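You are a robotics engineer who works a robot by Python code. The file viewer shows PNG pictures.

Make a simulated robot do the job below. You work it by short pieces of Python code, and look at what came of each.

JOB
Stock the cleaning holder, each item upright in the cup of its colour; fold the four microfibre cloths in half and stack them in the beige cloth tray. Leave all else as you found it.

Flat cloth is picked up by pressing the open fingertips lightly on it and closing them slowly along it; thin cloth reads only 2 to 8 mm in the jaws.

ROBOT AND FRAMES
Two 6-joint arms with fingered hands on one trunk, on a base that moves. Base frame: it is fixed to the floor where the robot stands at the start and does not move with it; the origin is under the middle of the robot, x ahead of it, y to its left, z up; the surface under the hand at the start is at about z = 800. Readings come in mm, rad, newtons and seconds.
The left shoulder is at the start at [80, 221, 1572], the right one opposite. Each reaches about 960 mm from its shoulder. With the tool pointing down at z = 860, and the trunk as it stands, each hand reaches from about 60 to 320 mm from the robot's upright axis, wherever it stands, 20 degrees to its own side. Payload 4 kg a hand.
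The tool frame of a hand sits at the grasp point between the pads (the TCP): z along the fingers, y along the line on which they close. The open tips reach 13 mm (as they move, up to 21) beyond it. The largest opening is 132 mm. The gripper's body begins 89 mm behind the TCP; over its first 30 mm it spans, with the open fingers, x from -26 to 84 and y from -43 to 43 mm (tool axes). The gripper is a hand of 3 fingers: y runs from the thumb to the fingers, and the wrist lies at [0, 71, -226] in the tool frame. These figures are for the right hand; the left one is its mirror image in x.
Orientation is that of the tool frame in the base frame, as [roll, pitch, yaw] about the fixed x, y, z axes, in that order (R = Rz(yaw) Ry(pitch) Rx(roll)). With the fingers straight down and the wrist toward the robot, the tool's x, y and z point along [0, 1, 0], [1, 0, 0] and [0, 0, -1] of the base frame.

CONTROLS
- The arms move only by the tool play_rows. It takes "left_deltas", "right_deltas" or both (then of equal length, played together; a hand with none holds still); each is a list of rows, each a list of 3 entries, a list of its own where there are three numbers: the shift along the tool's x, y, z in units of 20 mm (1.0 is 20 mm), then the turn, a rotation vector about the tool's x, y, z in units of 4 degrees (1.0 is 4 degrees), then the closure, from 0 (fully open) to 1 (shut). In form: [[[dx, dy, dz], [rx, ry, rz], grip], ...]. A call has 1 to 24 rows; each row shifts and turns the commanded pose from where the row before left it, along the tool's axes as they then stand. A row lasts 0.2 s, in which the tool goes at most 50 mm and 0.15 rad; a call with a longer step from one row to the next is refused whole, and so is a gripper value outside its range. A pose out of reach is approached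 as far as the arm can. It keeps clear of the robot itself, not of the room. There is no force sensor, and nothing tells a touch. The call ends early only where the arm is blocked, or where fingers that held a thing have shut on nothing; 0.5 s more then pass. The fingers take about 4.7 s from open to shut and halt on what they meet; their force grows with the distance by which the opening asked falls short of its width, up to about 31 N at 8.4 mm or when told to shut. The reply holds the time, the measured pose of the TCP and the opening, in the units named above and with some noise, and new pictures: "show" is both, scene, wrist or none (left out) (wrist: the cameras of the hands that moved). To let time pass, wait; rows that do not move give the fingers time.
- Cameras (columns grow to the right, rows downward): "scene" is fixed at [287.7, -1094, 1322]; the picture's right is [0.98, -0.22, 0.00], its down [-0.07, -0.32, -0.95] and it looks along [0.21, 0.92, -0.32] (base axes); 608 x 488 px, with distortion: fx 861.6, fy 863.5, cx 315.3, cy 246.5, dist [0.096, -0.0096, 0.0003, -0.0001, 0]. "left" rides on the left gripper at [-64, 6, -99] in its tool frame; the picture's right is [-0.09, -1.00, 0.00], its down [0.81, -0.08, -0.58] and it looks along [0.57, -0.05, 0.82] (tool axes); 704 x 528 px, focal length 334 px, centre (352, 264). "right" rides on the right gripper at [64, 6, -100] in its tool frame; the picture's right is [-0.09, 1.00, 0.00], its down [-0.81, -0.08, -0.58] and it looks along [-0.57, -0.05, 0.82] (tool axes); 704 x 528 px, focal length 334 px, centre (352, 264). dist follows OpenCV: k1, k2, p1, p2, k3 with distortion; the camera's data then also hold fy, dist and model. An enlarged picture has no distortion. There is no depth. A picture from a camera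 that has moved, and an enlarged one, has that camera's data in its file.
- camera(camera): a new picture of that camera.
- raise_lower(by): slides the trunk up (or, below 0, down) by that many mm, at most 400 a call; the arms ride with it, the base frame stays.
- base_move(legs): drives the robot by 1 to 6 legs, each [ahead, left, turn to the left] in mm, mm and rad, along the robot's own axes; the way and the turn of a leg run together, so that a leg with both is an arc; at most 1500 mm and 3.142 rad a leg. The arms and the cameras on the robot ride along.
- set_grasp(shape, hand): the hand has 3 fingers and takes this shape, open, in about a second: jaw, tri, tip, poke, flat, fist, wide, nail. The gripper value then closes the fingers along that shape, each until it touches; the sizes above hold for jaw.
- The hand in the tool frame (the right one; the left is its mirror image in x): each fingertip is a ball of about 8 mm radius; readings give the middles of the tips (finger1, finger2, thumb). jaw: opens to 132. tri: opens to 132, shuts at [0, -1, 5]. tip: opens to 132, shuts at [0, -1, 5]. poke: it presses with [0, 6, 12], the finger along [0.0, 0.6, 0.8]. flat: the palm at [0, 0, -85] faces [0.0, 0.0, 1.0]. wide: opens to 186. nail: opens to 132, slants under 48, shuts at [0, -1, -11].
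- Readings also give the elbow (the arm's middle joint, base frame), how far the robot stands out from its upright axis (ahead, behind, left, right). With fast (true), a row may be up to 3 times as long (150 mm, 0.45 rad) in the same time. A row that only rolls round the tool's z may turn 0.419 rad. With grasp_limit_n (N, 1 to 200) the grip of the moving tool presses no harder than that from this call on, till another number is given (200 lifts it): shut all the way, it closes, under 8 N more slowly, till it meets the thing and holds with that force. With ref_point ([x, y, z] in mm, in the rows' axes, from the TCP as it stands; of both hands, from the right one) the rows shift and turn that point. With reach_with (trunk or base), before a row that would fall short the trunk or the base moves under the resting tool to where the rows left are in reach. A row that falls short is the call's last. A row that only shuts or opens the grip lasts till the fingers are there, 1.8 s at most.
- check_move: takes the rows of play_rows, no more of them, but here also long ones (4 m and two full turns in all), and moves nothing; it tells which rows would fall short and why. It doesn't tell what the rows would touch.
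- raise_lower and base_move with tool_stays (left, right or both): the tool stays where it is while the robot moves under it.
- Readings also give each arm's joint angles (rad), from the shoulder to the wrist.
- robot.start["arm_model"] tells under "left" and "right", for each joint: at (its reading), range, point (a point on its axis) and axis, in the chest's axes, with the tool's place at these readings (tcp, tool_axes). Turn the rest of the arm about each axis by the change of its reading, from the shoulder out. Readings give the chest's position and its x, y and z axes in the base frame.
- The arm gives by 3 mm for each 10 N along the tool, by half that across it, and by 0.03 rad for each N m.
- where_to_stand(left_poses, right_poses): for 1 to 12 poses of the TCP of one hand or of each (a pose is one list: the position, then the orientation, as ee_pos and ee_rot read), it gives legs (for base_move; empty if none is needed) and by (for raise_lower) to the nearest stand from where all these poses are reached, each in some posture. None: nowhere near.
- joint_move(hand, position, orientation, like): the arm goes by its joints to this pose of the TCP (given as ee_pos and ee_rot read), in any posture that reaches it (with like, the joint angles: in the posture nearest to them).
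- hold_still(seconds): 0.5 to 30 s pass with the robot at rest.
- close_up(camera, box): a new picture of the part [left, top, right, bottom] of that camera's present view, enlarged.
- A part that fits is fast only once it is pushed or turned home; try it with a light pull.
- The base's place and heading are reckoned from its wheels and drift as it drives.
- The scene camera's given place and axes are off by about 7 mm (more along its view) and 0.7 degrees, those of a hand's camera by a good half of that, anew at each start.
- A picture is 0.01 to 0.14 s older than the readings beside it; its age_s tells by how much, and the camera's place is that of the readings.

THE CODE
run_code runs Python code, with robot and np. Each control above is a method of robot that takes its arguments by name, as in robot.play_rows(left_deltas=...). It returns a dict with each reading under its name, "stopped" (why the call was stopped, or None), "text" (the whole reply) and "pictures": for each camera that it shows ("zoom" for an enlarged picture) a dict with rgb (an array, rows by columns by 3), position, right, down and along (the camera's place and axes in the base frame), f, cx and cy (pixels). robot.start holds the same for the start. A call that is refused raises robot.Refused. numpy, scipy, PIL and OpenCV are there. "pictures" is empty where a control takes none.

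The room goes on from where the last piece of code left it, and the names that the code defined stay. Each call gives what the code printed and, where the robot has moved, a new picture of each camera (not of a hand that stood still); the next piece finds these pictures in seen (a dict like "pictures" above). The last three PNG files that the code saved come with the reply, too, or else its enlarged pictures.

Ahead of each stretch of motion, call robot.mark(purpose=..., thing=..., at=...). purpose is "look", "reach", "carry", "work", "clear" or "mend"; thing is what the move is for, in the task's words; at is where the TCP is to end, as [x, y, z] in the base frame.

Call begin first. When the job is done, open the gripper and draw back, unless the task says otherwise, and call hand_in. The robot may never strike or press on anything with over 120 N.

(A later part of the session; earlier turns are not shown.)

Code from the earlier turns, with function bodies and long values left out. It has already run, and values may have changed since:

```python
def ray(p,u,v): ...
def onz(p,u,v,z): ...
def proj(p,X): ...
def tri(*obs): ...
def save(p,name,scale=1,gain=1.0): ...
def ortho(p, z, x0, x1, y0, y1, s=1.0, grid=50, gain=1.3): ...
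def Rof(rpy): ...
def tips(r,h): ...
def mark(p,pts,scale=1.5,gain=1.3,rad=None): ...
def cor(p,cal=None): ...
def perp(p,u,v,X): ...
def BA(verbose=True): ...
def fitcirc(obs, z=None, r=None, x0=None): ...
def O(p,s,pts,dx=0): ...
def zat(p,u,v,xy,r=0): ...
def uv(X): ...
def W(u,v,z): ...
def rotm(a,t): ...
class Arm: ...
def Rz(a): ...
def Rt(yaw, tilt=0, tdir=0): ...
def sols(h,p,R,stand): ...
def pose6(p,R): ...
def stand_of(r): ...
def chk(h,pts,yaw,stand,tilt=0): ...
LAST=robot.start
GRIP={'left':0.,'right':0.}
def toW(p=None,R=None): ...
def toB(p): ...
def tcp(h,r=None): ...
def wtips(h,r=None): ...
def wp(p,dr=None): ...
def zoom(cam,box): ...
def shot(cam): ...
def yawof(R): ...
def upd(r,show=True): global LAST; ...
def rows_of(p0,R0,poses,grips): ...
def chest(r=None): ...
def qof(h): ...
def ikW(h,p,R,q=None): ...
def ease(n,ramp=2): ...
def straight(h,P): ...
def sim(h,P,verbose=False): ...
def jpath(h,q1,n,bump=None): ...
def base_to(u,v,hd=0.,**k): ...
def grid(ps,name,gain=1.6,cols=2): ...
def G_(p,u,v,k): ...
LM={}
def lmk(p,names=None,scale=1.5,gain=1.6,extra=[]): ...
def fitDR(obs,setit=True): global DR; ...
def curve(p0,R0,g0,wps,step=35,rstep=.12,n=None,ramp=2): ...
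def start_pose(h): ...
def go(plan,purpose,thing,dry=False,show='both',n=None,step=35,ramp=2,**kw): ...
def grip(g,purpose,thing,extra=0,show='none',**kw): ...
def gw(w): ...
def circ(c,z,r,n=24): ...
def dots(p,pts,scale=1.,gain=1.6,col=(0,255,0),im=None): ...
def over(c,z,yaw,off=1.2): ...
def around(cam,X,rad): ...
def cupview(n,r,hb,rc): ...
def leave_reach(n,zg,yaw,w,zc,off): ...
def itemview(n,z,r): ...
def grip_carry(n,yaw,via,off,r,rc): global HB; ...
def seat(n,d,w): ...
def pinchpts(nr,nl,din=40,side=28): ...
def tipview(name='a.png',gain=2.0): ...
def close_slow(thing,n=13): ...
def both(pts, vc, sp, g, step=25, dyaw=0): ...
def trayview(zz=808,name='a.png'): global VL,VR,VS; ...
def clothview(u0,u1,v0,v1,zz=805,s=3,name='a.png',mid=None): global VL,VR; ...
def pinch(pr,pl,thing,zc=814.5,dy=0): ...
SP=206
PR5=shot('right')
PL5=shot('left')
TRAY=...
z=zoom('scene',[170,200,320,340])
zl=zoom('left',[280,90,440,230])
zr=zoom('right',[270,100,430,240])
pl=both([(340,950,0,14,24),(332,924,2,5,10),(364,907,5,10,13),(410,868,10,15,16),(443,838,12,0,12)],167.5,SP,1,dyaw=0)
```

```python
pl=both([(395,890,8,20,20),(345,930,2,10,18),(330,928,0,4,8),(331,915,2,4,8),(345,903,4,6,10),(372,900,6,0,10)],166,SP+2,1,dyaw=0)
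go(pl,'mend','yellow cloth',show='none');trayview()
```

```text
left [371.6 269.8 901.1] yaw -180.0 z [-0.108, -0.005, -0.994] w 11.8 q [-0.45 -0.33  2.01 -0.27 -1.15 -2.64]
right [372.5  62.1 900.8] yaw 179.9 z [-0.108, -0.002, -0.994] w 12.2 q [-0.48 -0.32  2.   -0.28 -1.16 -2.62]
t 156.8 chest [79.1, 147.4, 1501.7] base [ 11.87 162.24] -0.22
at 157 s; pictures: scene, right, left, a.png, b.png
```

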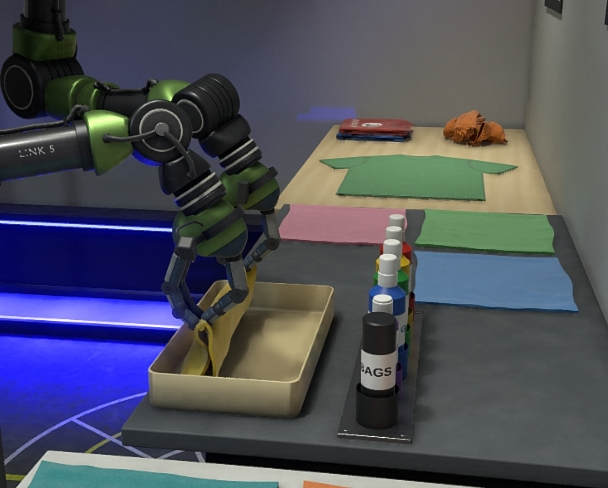

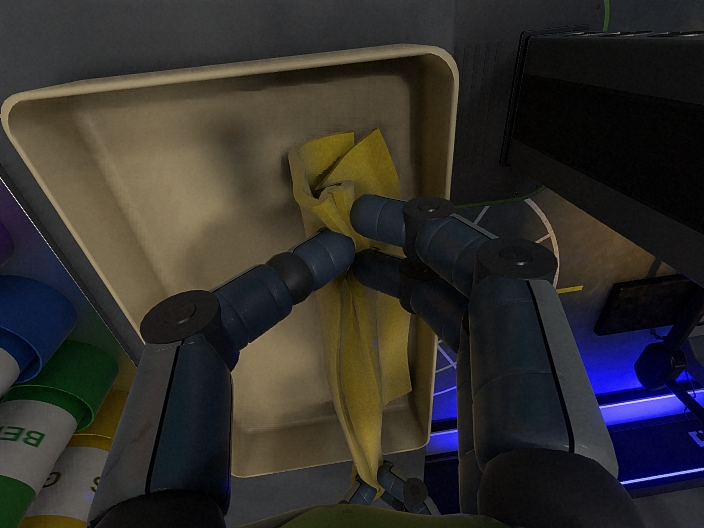

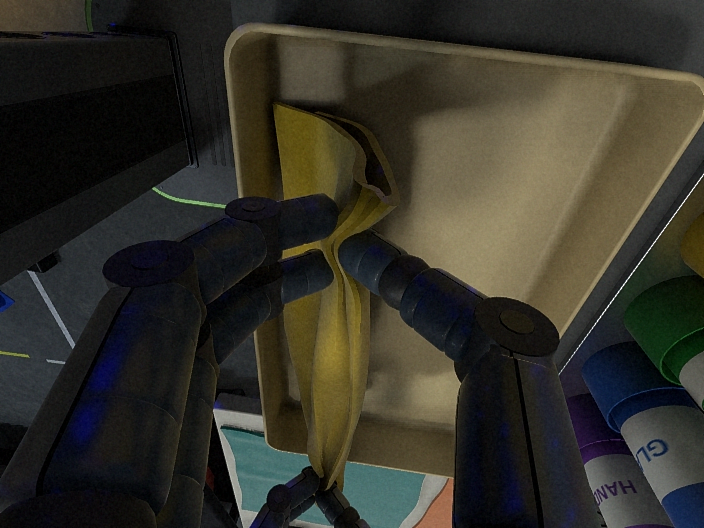

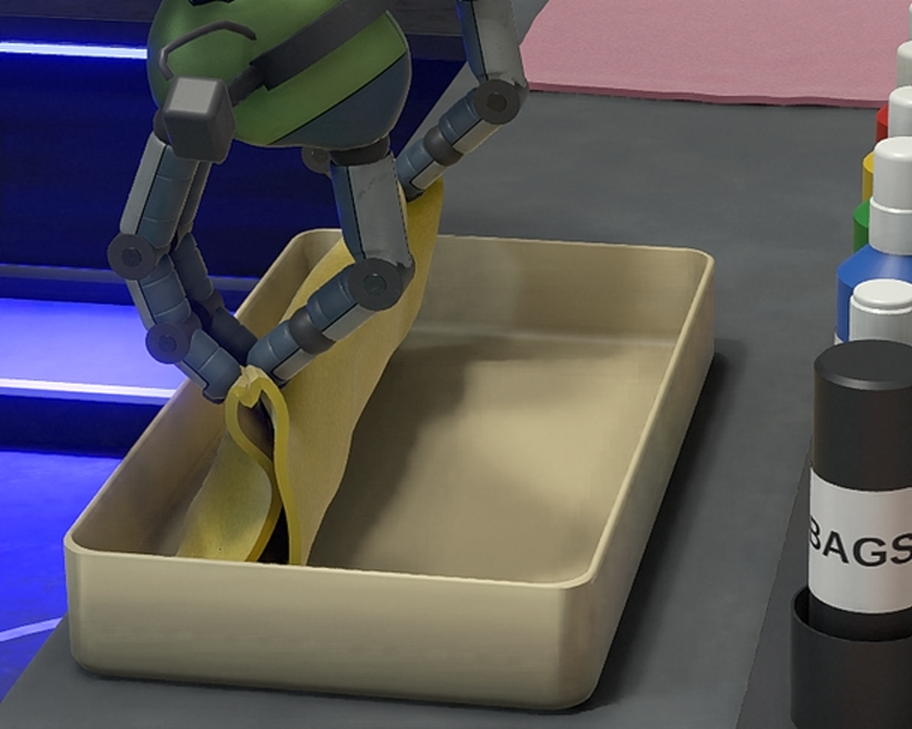

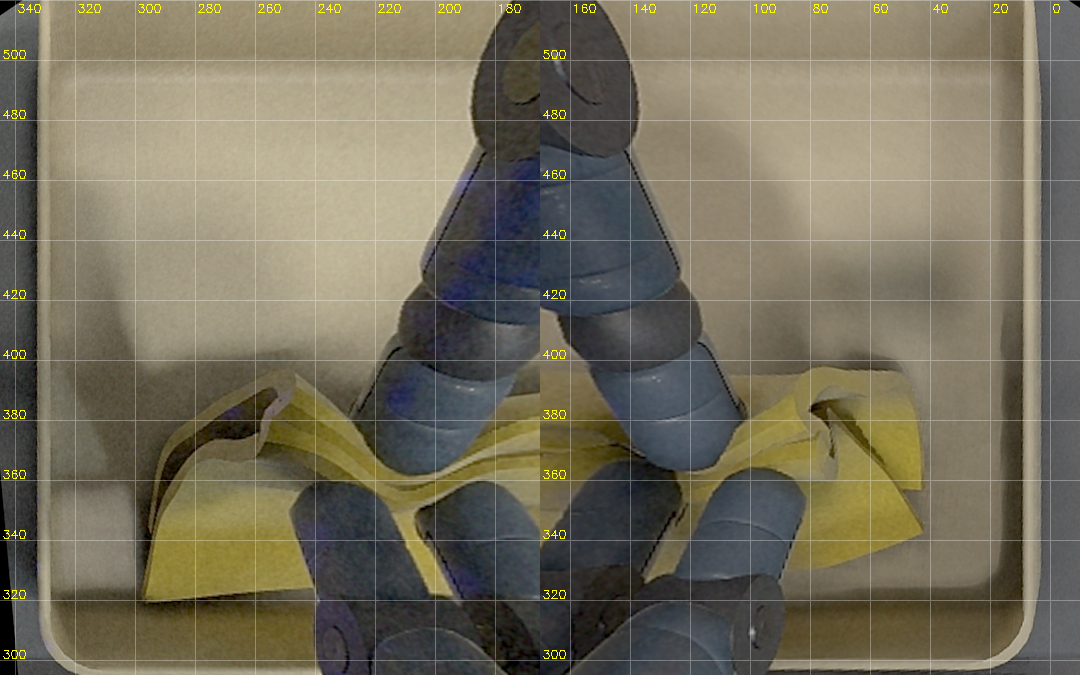

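```python
pl=both([(398,902,6,0,9)],166,SP+2,1,dyaw=0)
go(pl,'mend','yellow cloth',show='none');trayview()
```

```text
left [397.6 269.6 901. ] yaw -180.0 z [-0.101, 0.003, -0.995] w 11.8 q [-0.42 -0.27  1.96 -0.26 -1.15 -2.68]
right [397.6  62.5 901.9] yaw 179.9 z [-0.101, 0.002, -0.995] w 12.2 q [-0.44 -0.26  1.95 -0.26 -1.15 -2.66]
t 158.4 chest [79.2, 147.3, 1501.7] base [ 11.87 162.24] -0.22
at 158 s; pictures: scene, right, left, a.png, b.png
```

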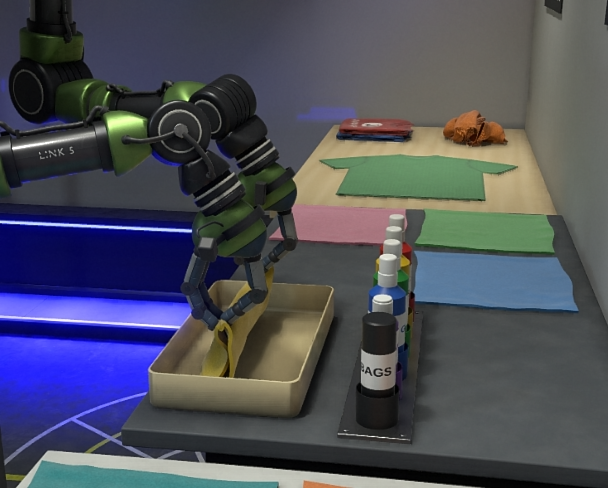

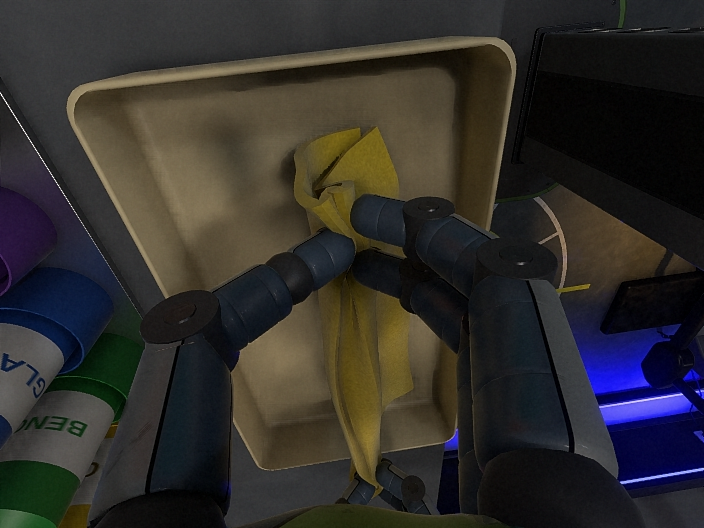

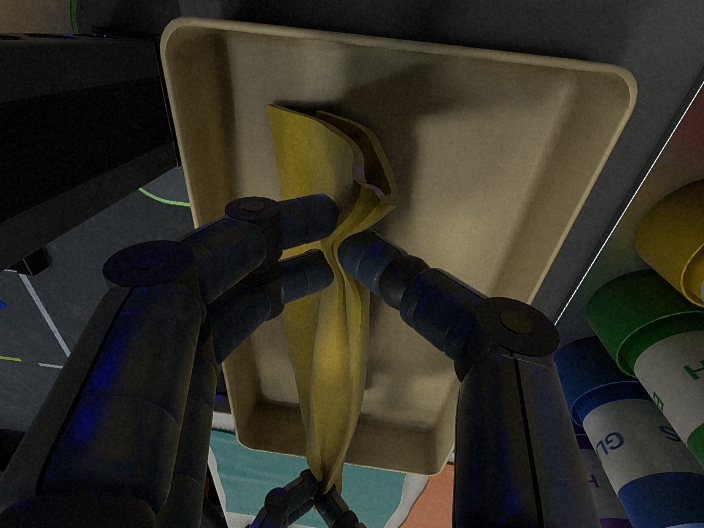

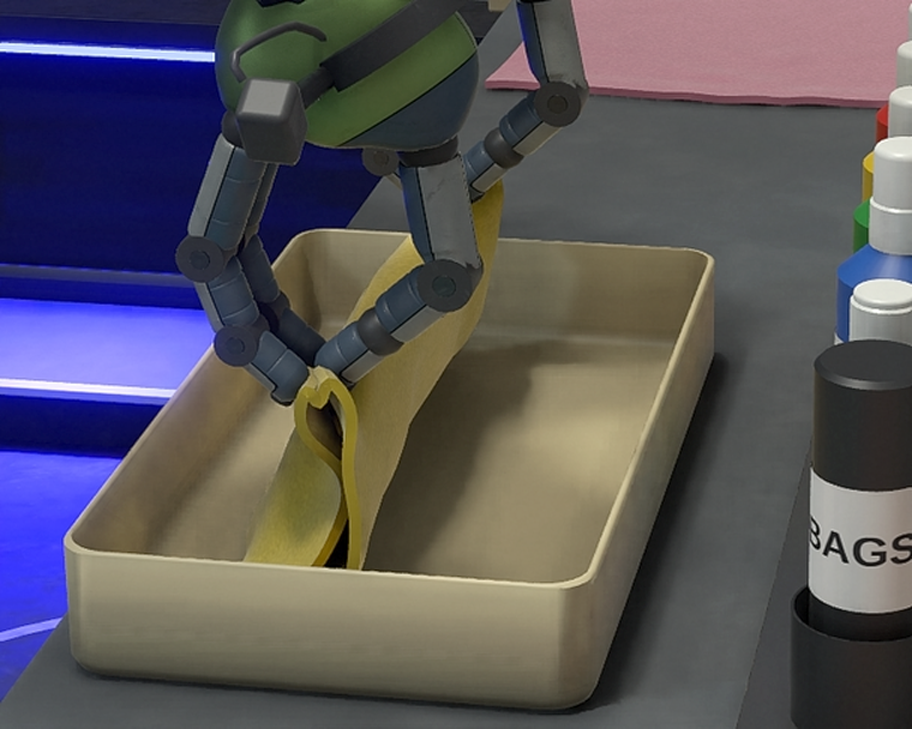

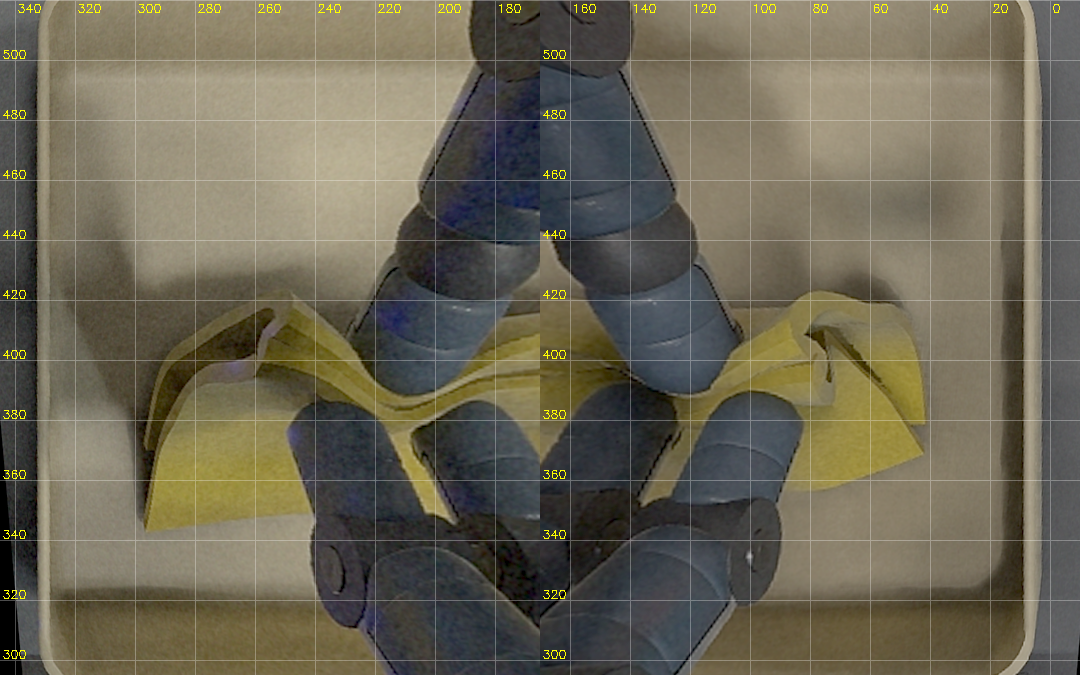

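```python
pl=both([(375,972,0,25,24),(290,974,0,20,24),(284,920,0,10,18),(345,902,5,15,15),(388,878,9,15,15),(440,840,12,0,14)],166,SP+2,1,dyaw=0)
go(pl,'mend','yellow cloth',dry=True)
```

```text
right rows 25 bad [] margin 0.24
left rows 25 bad [] margin 0.23
at 158 s; pictures: none, as the robot has not moved
```

```python
go(pl,'mend','yellow cloth',show='none',n=24);trayview()
```

```text
left [440.2 270.2 840.4] yaw -179.7 z [-0.21, -0.001, -0.978] w 11.8 q [-0.33 -0.09  1.64 -0.18 -1.08 -2.75]
right [440.   62.  839.8] yaw -179.9 z [-0.208, 0.003, -0.978] w 12.2 q [-0.36 -0.09  1.62 -0.18 -1.08 -2.74]
t 163.8 chest [79.7, 147.2, 1501.7] base [ 11.87 162.24] -0.22
at 164 s; pictures: scene, right, left, a.png, b.png
```

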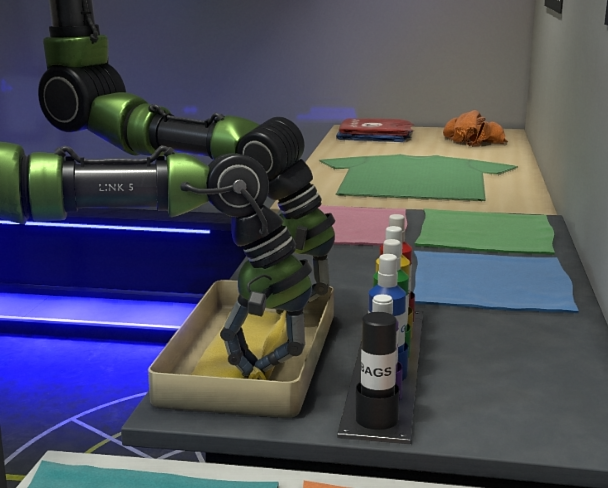

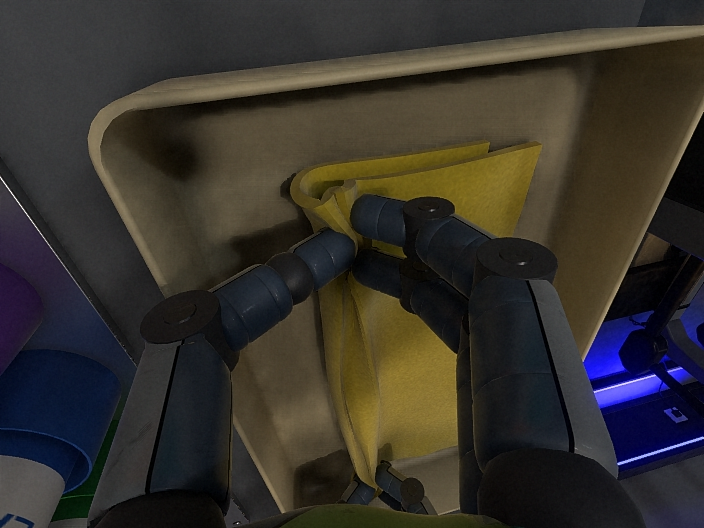

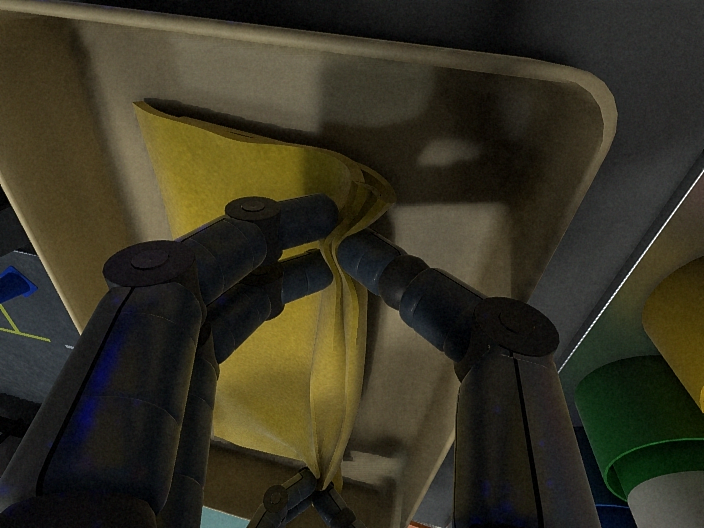

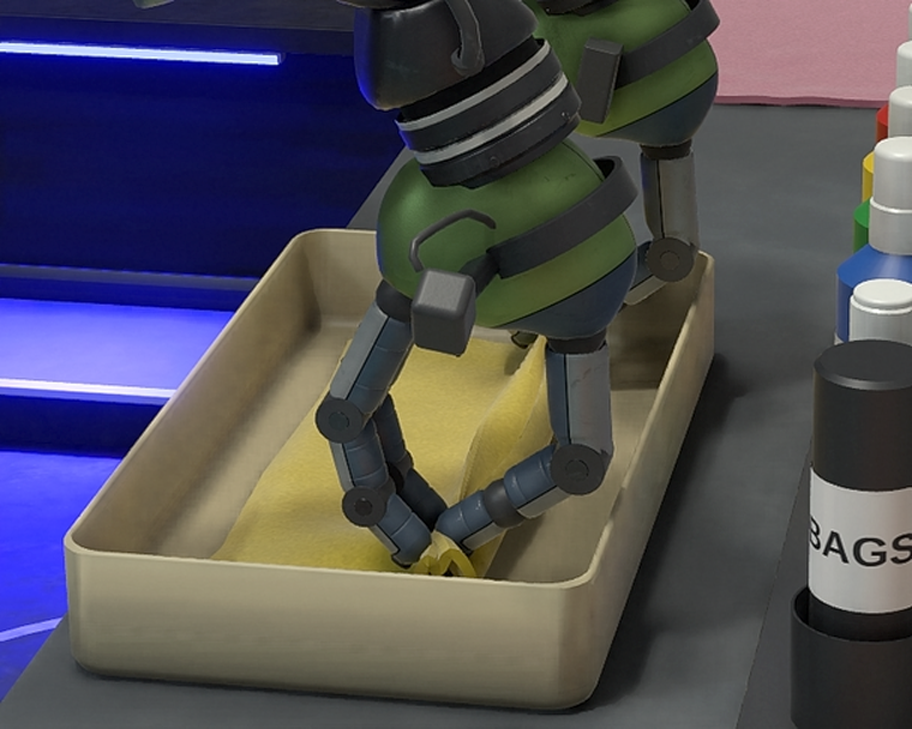

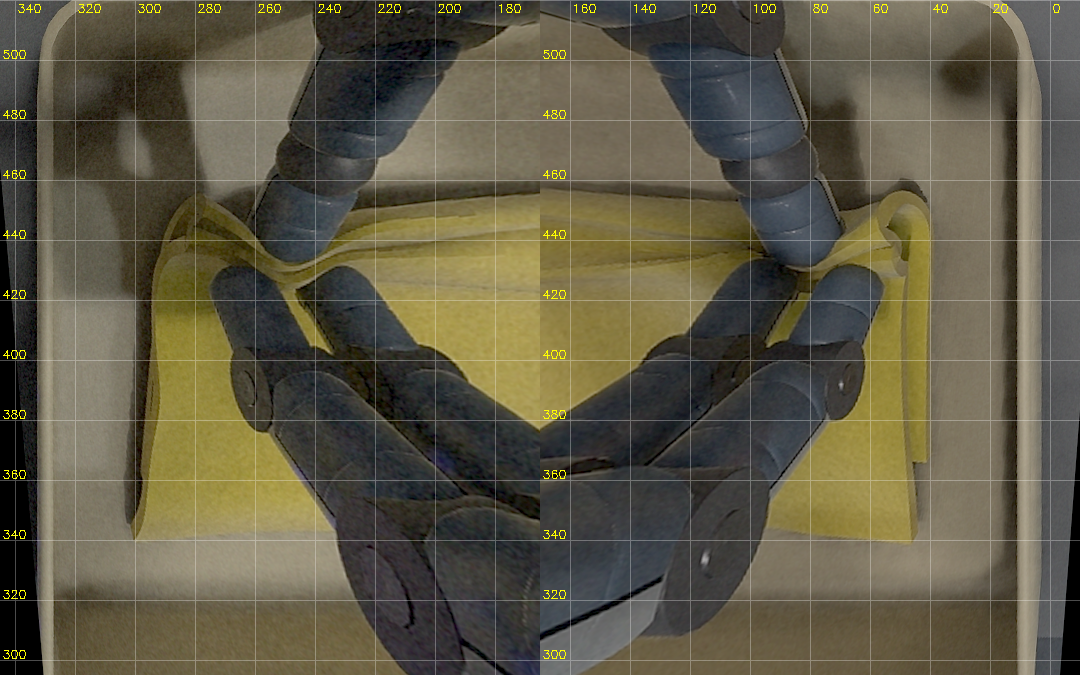

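```python
pl=both([(385,892,30,12,18),(368,899,42,5,12),(424,851,42,0,14)],166,SP+2,1,dyaw=0)
C=go(pl,'mend','yellow cloth',dry=True)
go(pl,'mend','yellow cloth',show='none');trayview()
```

```text
right rows 14 bad [] margin 0.13
left rows 14 bad [] margin 0.12
left [423.7 270.4 850.2] yaw 179.8 z [-0.667, 0.001, -0.745] w 11.8 q [-0.26  0.18  1.29  0.01 -1.5  -2.88]
right [424.2  62.  850.8] yaw 179.8 z [-0.67, -0.003, -0.742] w 11.5 q [-0.28  0.19  1.27  0.01 -1.5  -2.87]
t 167.0 chest [81.1, 146.7, 1501.7] base [ 11.87 162.24] -0.22
at 167 s; pictures: scene, right, left, a.png, b.png
```

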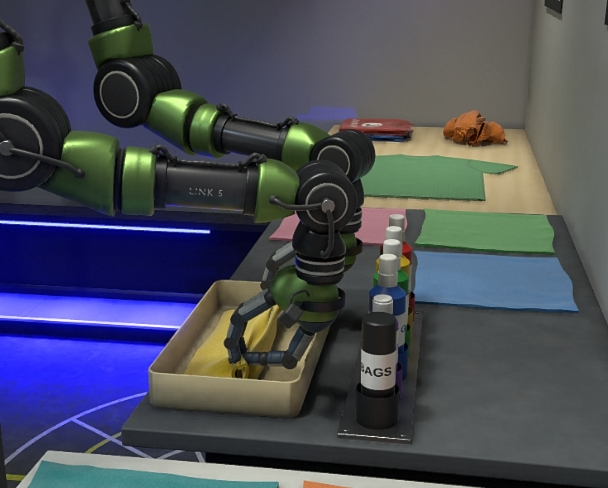

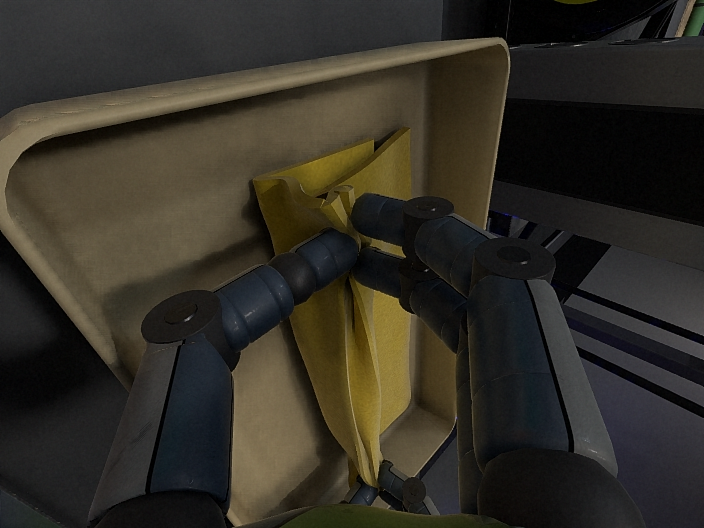

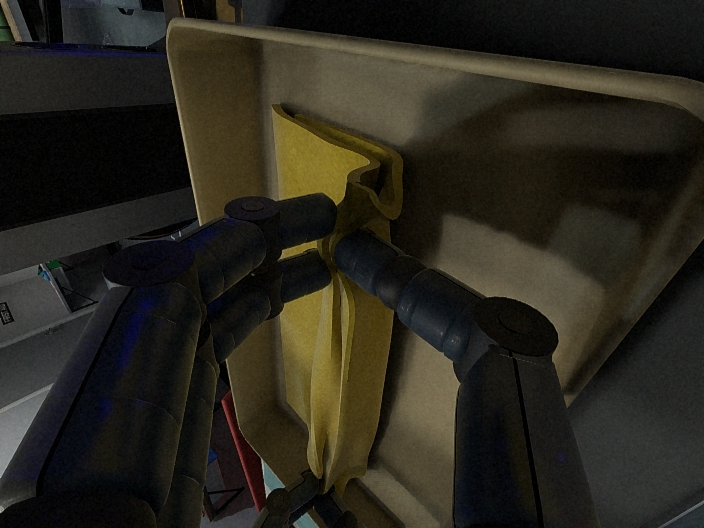

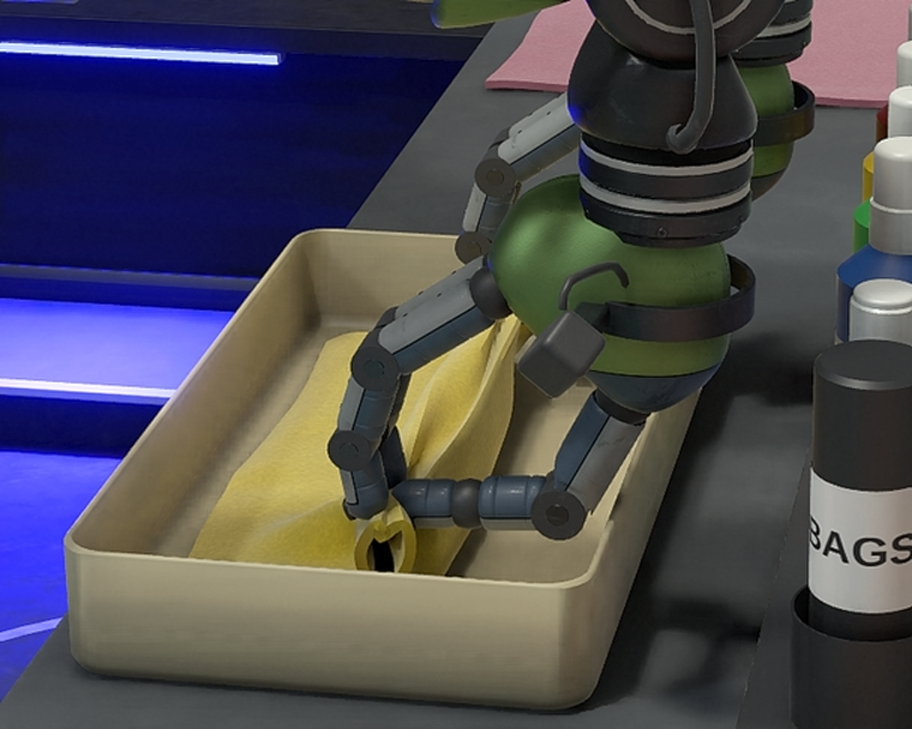

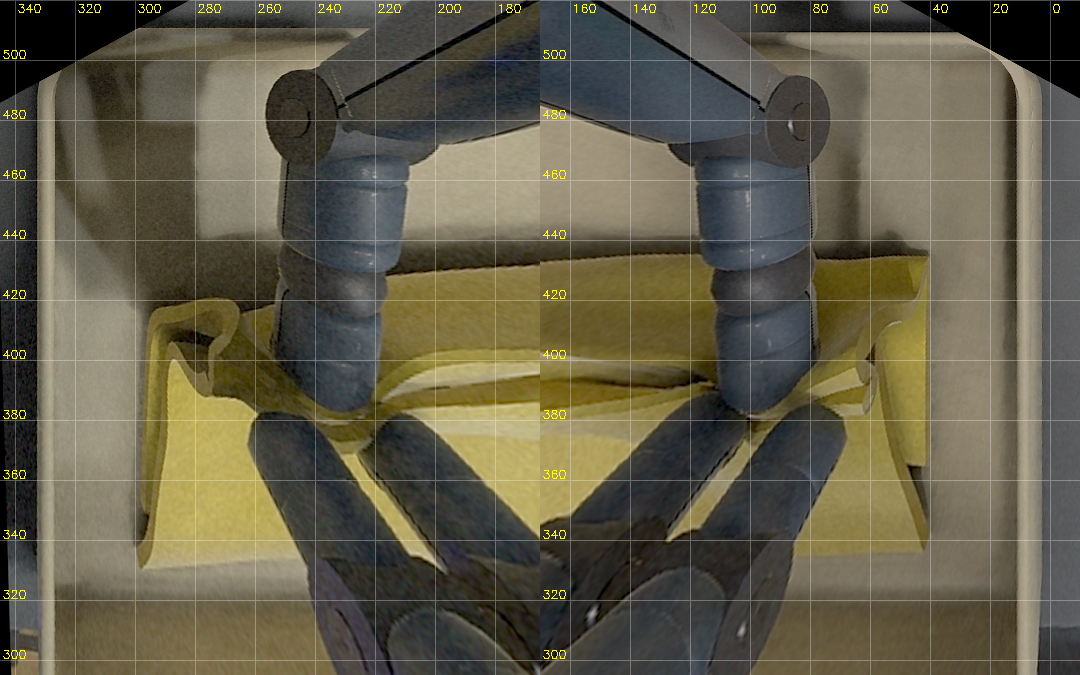

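```python
pl=both([(430,834,26,0,10)],166,SP+2,1,dyaw=0)
go(pl,'carry','yellow cloth',show='none')
grip({'left':gw(26),'right':gw(26)},'clear','yellow cloth');trayview()
```

```text
left [431.2 269.6 835.2] yaw 179.8 z [-0.446, 0.001, -0.895] w 11.8 q [-0.29  0.04  1.48 -0.07 -1.28 -2.84]
right [430.1  61.7 834.5] yaw 179.9 z [-0.442, 0.003, -0.897] w 11.2 q [-0.31  0.04  1.47 -0.08 -1.28 -2.81]
t 168.9 chest [80.6, 146.8, 1501.7] base [ 11.87 162.24] -0.22
left [430.6 271.2 834.6] yaw 179.9 z [-0.444, 0.003, -0.896] w 27.2 q [-0.29  0.03  1.48 -0.07 -1.28 -2.84]
right [429.9  62.  834. ] yaw 180.0 z [-0.442, -0.002, -0.897] w 26.2 q [-0.32  0.04  1.47 -0.08 -1.28 -2.81]
t 171.1 chest [80.3, 146.9, 1501.7] base [ 11.87 162.24] -0.22
at 171 s; pictures: scene, right, left, a.png, b.png
```

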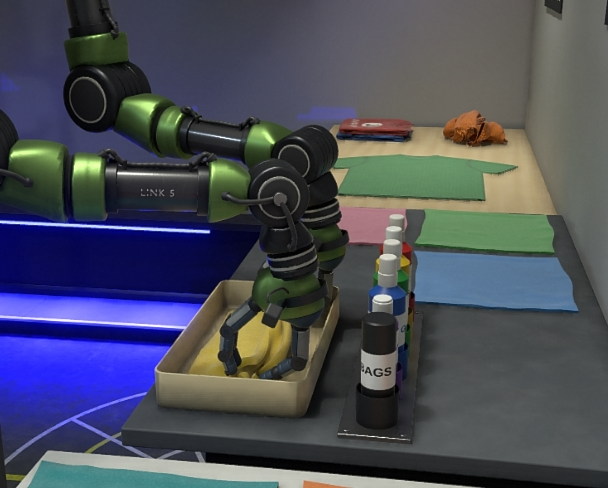

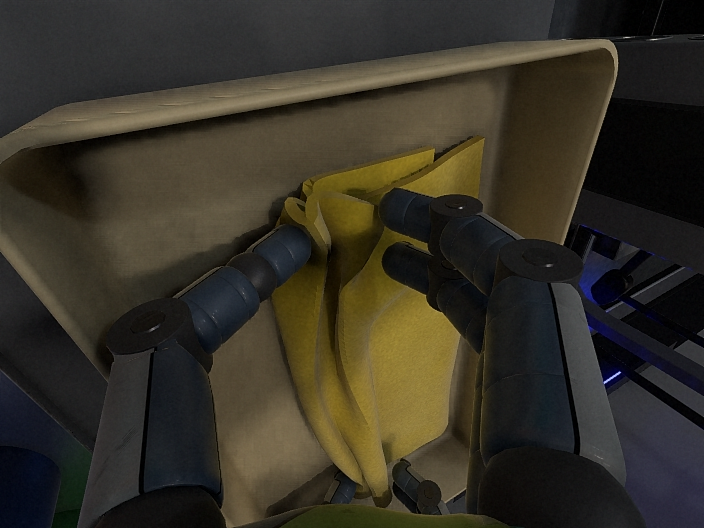

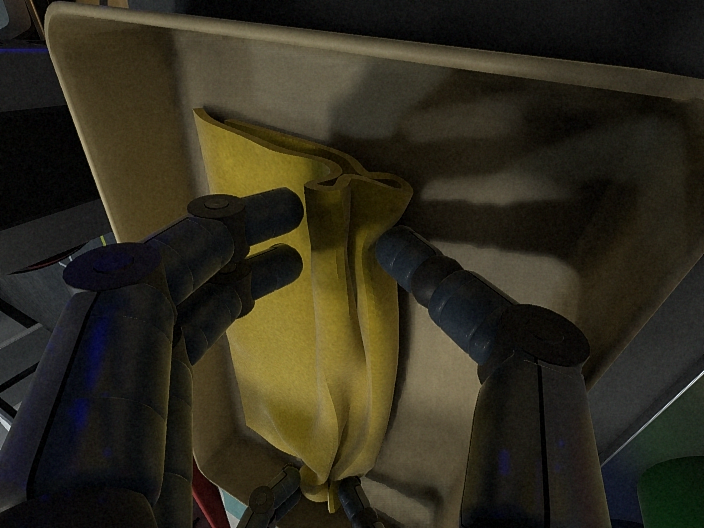

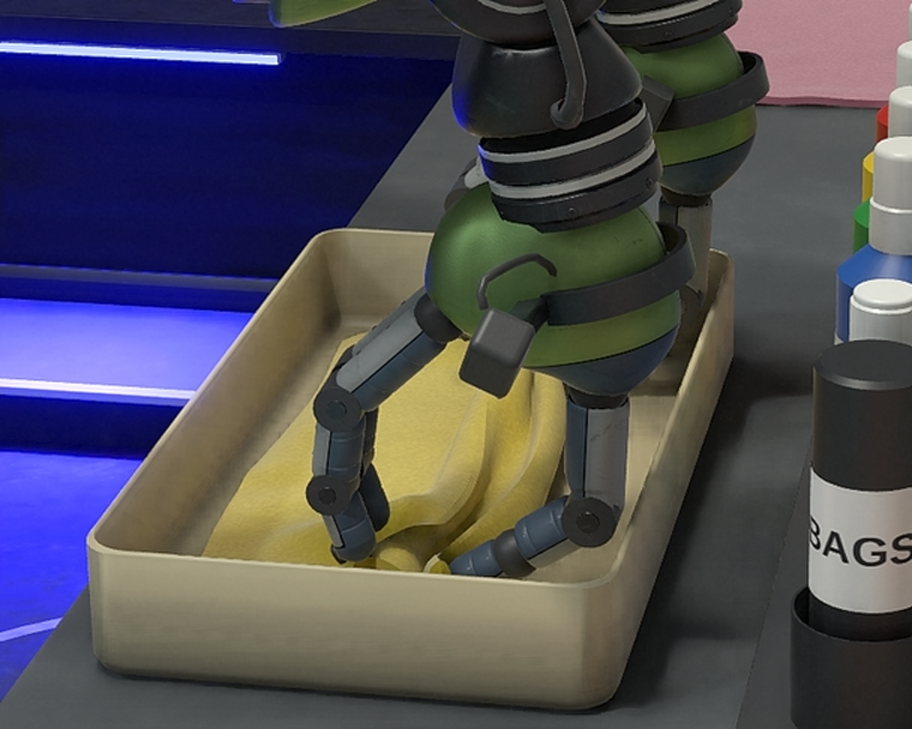

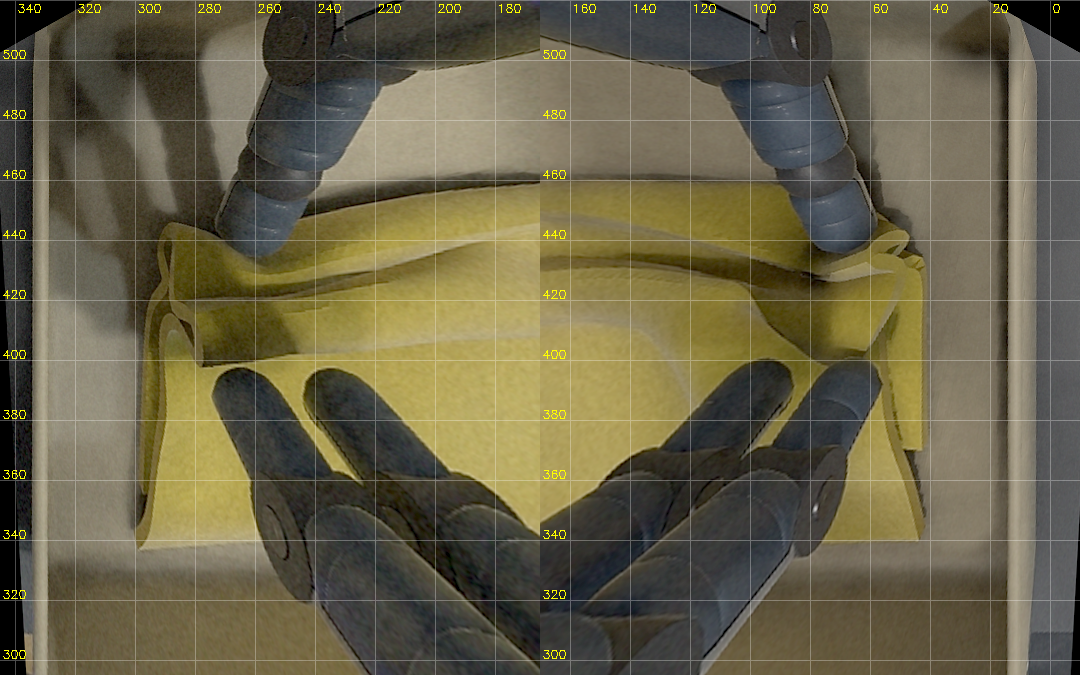

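```python
ZE2=zoom('scene',[120,270,345,450]);save(ZE2,'a.png',1.5,1.2)
print([onz(wp(VS),u/1.5,v/1.5,852)[:2].round(1).tolist() for u,v in[(87,545),(120,556),(585,588),(612,572),(733,265),(715,249),(330,229),(312,238)]])
```

```text
[[323.4, 9.7], [337.6, 3.2], [501.0, 4.4], [508.1, 17.5], [510.5, 313.6], [500.1, 331.7], [326.0, 330.4], [321.1, 318.0]]
at 171 s; pictures: a.png
```

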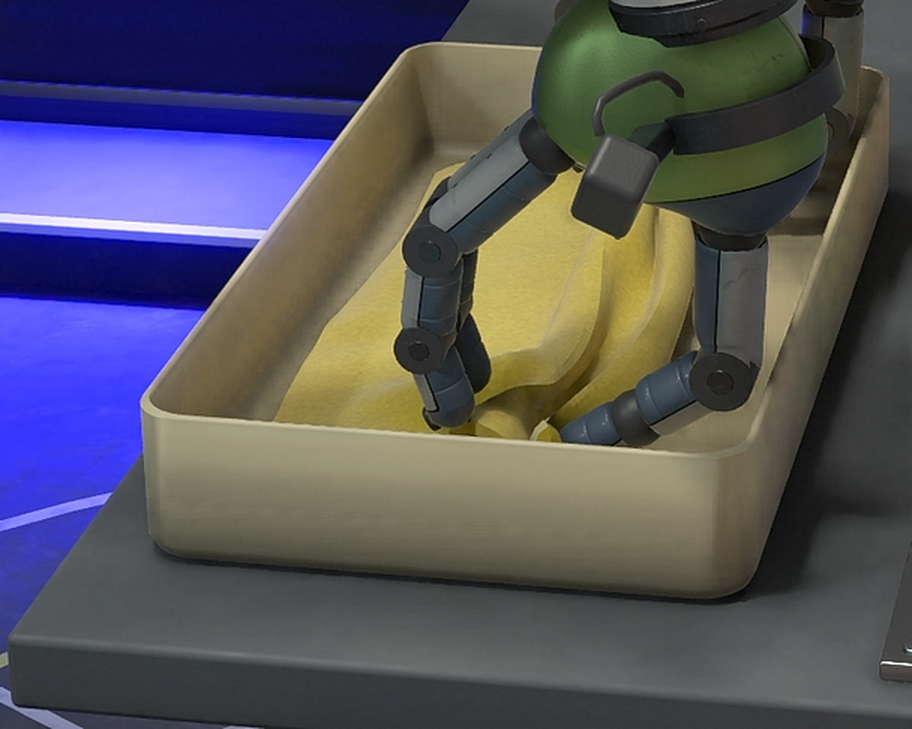

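```python
print(tcp('right')[0],tcp('left')[0],GRIP,LAST['time_s'])
g=GRIP['right']
pl=both([(420,866,14,10,16),(386,856,0,10,16),(385,832,0,3,12),(385,822.5,0,0,7),(423,822.5,0,0,11)],170,200,[g,.97,1,1,1],dyaw=0)
go(pl,'mend','yellow cloth',show='none')
pl=both([(421,838,0,5,12),(396,850,0,0,14)],170,206,[.98,gw(20)],dyaw=0)
go(pl,'mend','yellow cloth',show='none');trayview(810)
```

```text
[429.95  61.97 834.  ] [430.62 271.18 834.6 ] {'left': 0.8022813688212928, 'right': 0.8022813688212928} 171.1
left [422.5 270.7 822.8] yaw -179.7 z [-0.0, -0.002, -1.0] w 0.0 q [-0.41 -0.24  1.69 -0.36 -0.83 -2.56]
right [422.6  70.8 822.1] yaw 179.9 z [0.002, 0.002, -1.0] w 0.0 q [-0.47 -0.22  1.67 -0.4  -0.84 -2.5 ]
t 174.6 chest [79.0, 147.4, 1501.7] base [ 11.87 162.24] -0.22
left [396.2 273.2 849.4] yaw 179.9 z [0.006, -0.0, -1.0] w 19.5 q [-0.44 -0.33  1.83 -0.37 -0.89 -2.55]
right [395.9  66.8 849.8] yaw 179.9 z [0.004, -0.0, -1.0] w 20.5 q [-0.5  -0.3   1.82 -0.4  -0.92 -2.5 ]
t 176.4 chest [78.8, 147.5, 1501.7] base [ 11.87 162.24] -0.22
at 176 s; pictures: scene, right, left, a.png, b.png
```

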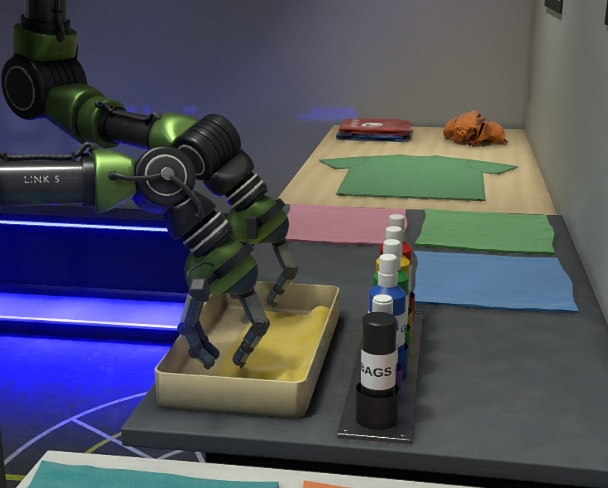

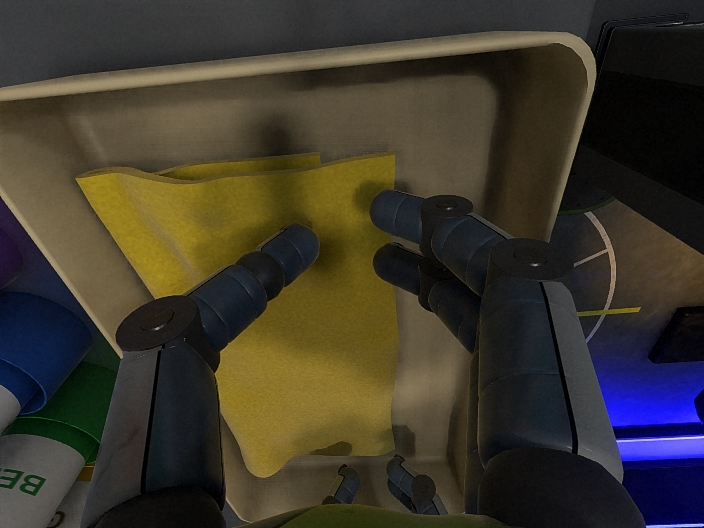

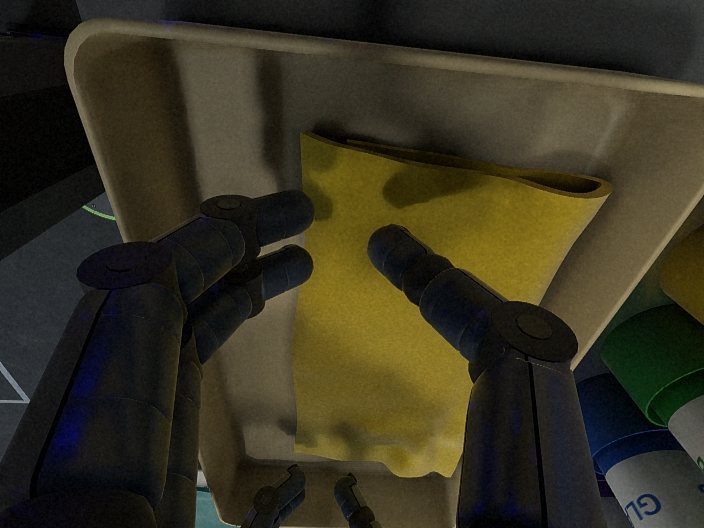

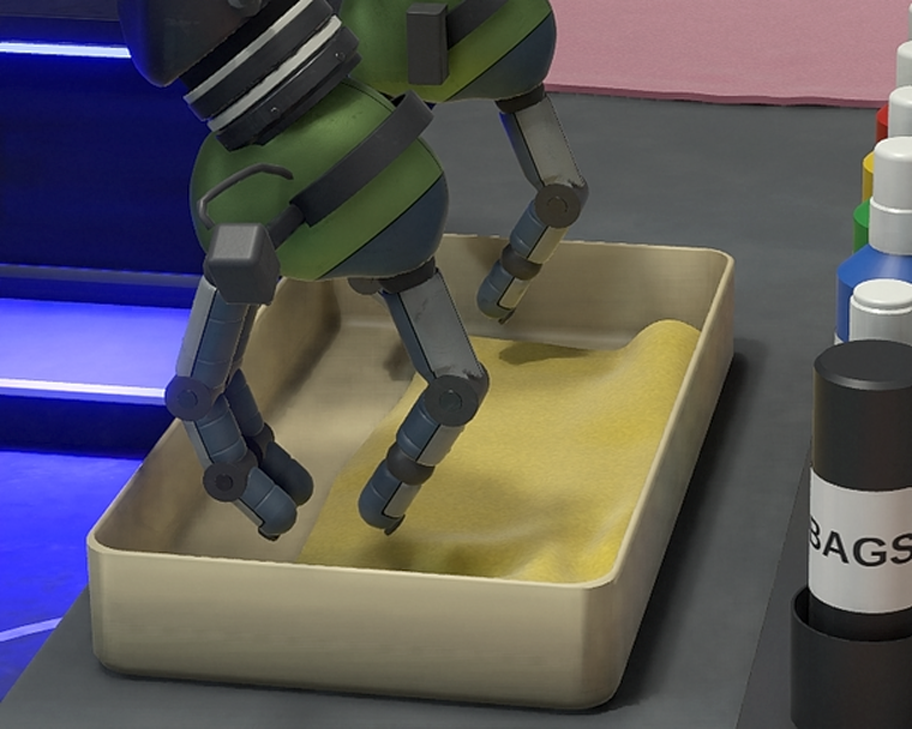

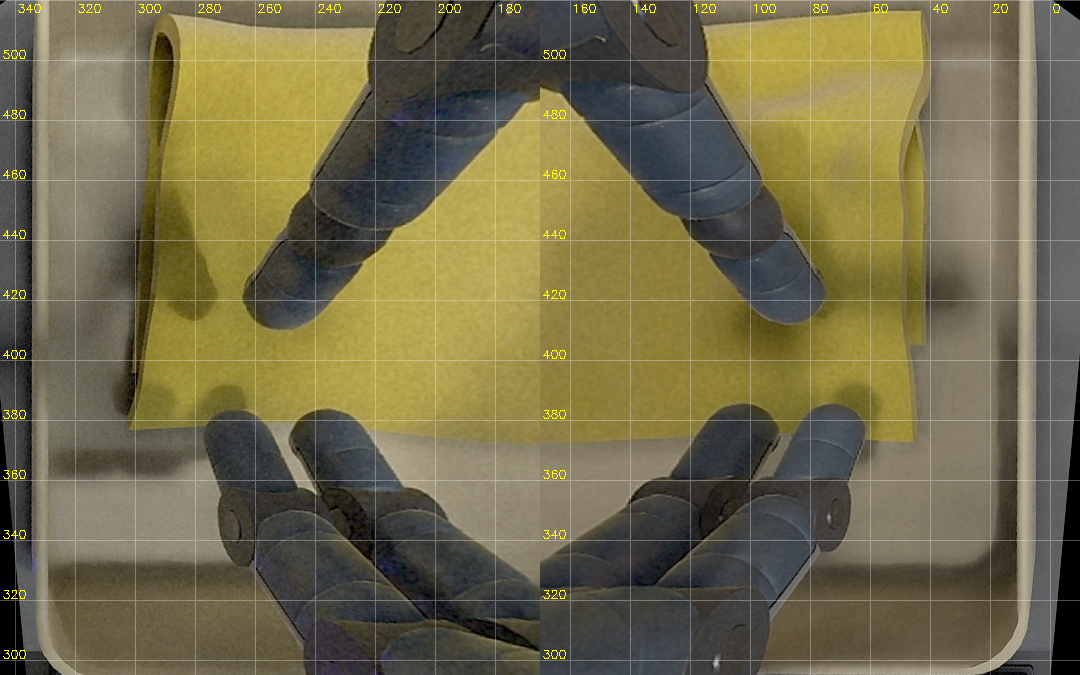

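```python
def onv(p,u,v,vv):
    o,d=ray(wp(p),u,v);return o+d*(vv-o[1])/d[1]
t=tcp('right')[0]
for n,(u,v),vv in[('f knuckle',(188,397),45),('f distal',(224,482),45),('f knuckle out',(165,397),50),('t knuckle',(451,399),57),('t knuckle out',(489,385),67),('f nail',(274,538),55),('t nail',(390,532),67)]:
    print(n,onv(VS,u/1.5,v/1.5,vv)-t)
print(LAST['right_fingertips'])
TRAY=[np.array([u,v,852.]) for u in(320.5,511.5) for v in np.linspace(20,315,11)]+[np.array([u,v,852.]) for v in(3,332) for u in np.linspace(336,495,6)]
grid([dots(VL,TRAY),dots(VR,TRAY)],'a.png',1)
```

```text
f knuckle [-44.74 -21.78  44.96]
f distal [-33.06 -21.78  12.78]
f knuckle out [-54.95 -16.78  42.13]
t knuckle [47.91 -9.78 45.23]
t knuckle out [59.53  0.22 47.1 ]
f nail [-18.54 -11.78 -13.04]
t nail [ 21.62   0.22 -13.41]
[[11.9, 18.2, 4.7], [-11.9, 17.4, 5.1], [0.6, -19.4, 3.3]]
at 176 s; pictures: a.png
```

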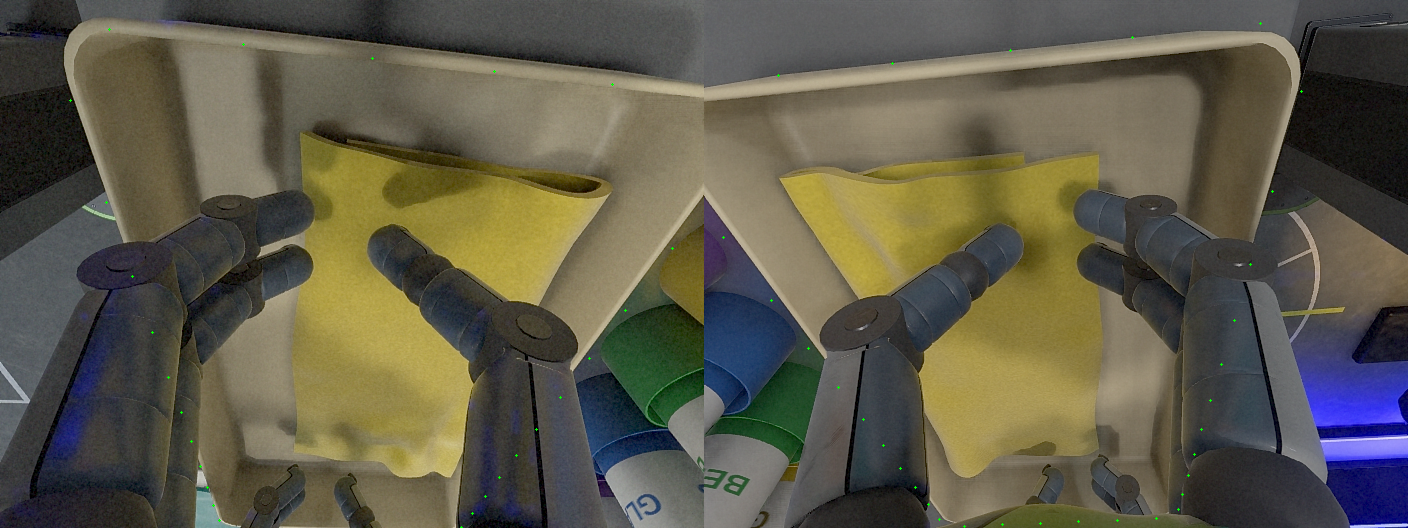

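```python
def edge_pinch(pr,pl,ws,zc,lean,thing,yaws=(180,180),shift=1.0):
    P=dict(right=pr,left=pl);Wd=dict(right=ws[0],left=ws[1]);Y=dict(right=yaws[0],left=yaws[1])
    go({h:[(np.r_[P[h],zc+13],Rt(Y[h],lean,180),gw(Wd[h]),4,20),(np.r_[P[h],zc],Rt(Y[h],lean,180),gw(Wd[h]),0,7)] for h in P},'reach',thing,show='none')
    n=int(min(ws)//3.2);rows={}
    for h in P:
        p,R=tcp(h);d=-R[:,1].copy();d[2]=0;d=R.T@(d/np.linalg.norm(d))*shift*(Wd[h]/2+1)/n/20
        rows[h]=[[d.round(4).tolist(),[0,0,0],float(g)] for g in np.linspace(GRIP[h],1,n+1)[1:]]+[[[0,0,0],[0,0,0],1.]]
    r=robot.play_rows(left_deltas=rows['left'],right_deltas=rows['right'],grasp_limit_n=200,show='none');GRIP.update(left=1.,right=1.);upd(r)
    print(r['right_fingertips'],r['left_fingertips'])
edge_pinch((393,70),(394.8,277),(20,16.5),819.3,-4.5,'yellow cloth');tipview()
```

```text
left [394.6 276.3 821.5] yaw 179.9 z [0.082, 0.002, -0.997] w 17.3 q [-0.46 -0.35  1.75 -0.49 -0.74 -2.42]
right [393.1  70.4 821.8] yaw -179.6 z [0.08, 0.003, -0.997] w 21.1 q [-0.55 -0.32  1.73 -0.53 -0.78 -2.35]
t 177.9 chest [77.7, 147.8, 1501.8] base [ 11.87 162.24] -0.22
left [403.4 276.8 819.9] yaw 180.0 z [0.079, 0.002, -0.997] w 3.8 q [-0.45 -0.33  1.73 -0.47 -0.73 -2.45]
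right [403.1  70.6 819.6] yaw -179.6 z [0.076, 0.003, -0.997] w 12.2 q [-0.52 -0.3   1.71 -0.51 -0.77 -2.37]
t 179.8 chest [78.5, 147.6, 1501.7] base [ 11.87 162.24] -0.22
[[12.2, 8.1, 1.7], [-12.0, 6.7, 2.8], [0.5, -6.2, -0.4]] [[-11.6, 3.3, 0.8], [12.2, 2.1, 0.8], [0.2, 1.6, -3.5]]
at 180 s; pictures: scene, right, left, a.png
```

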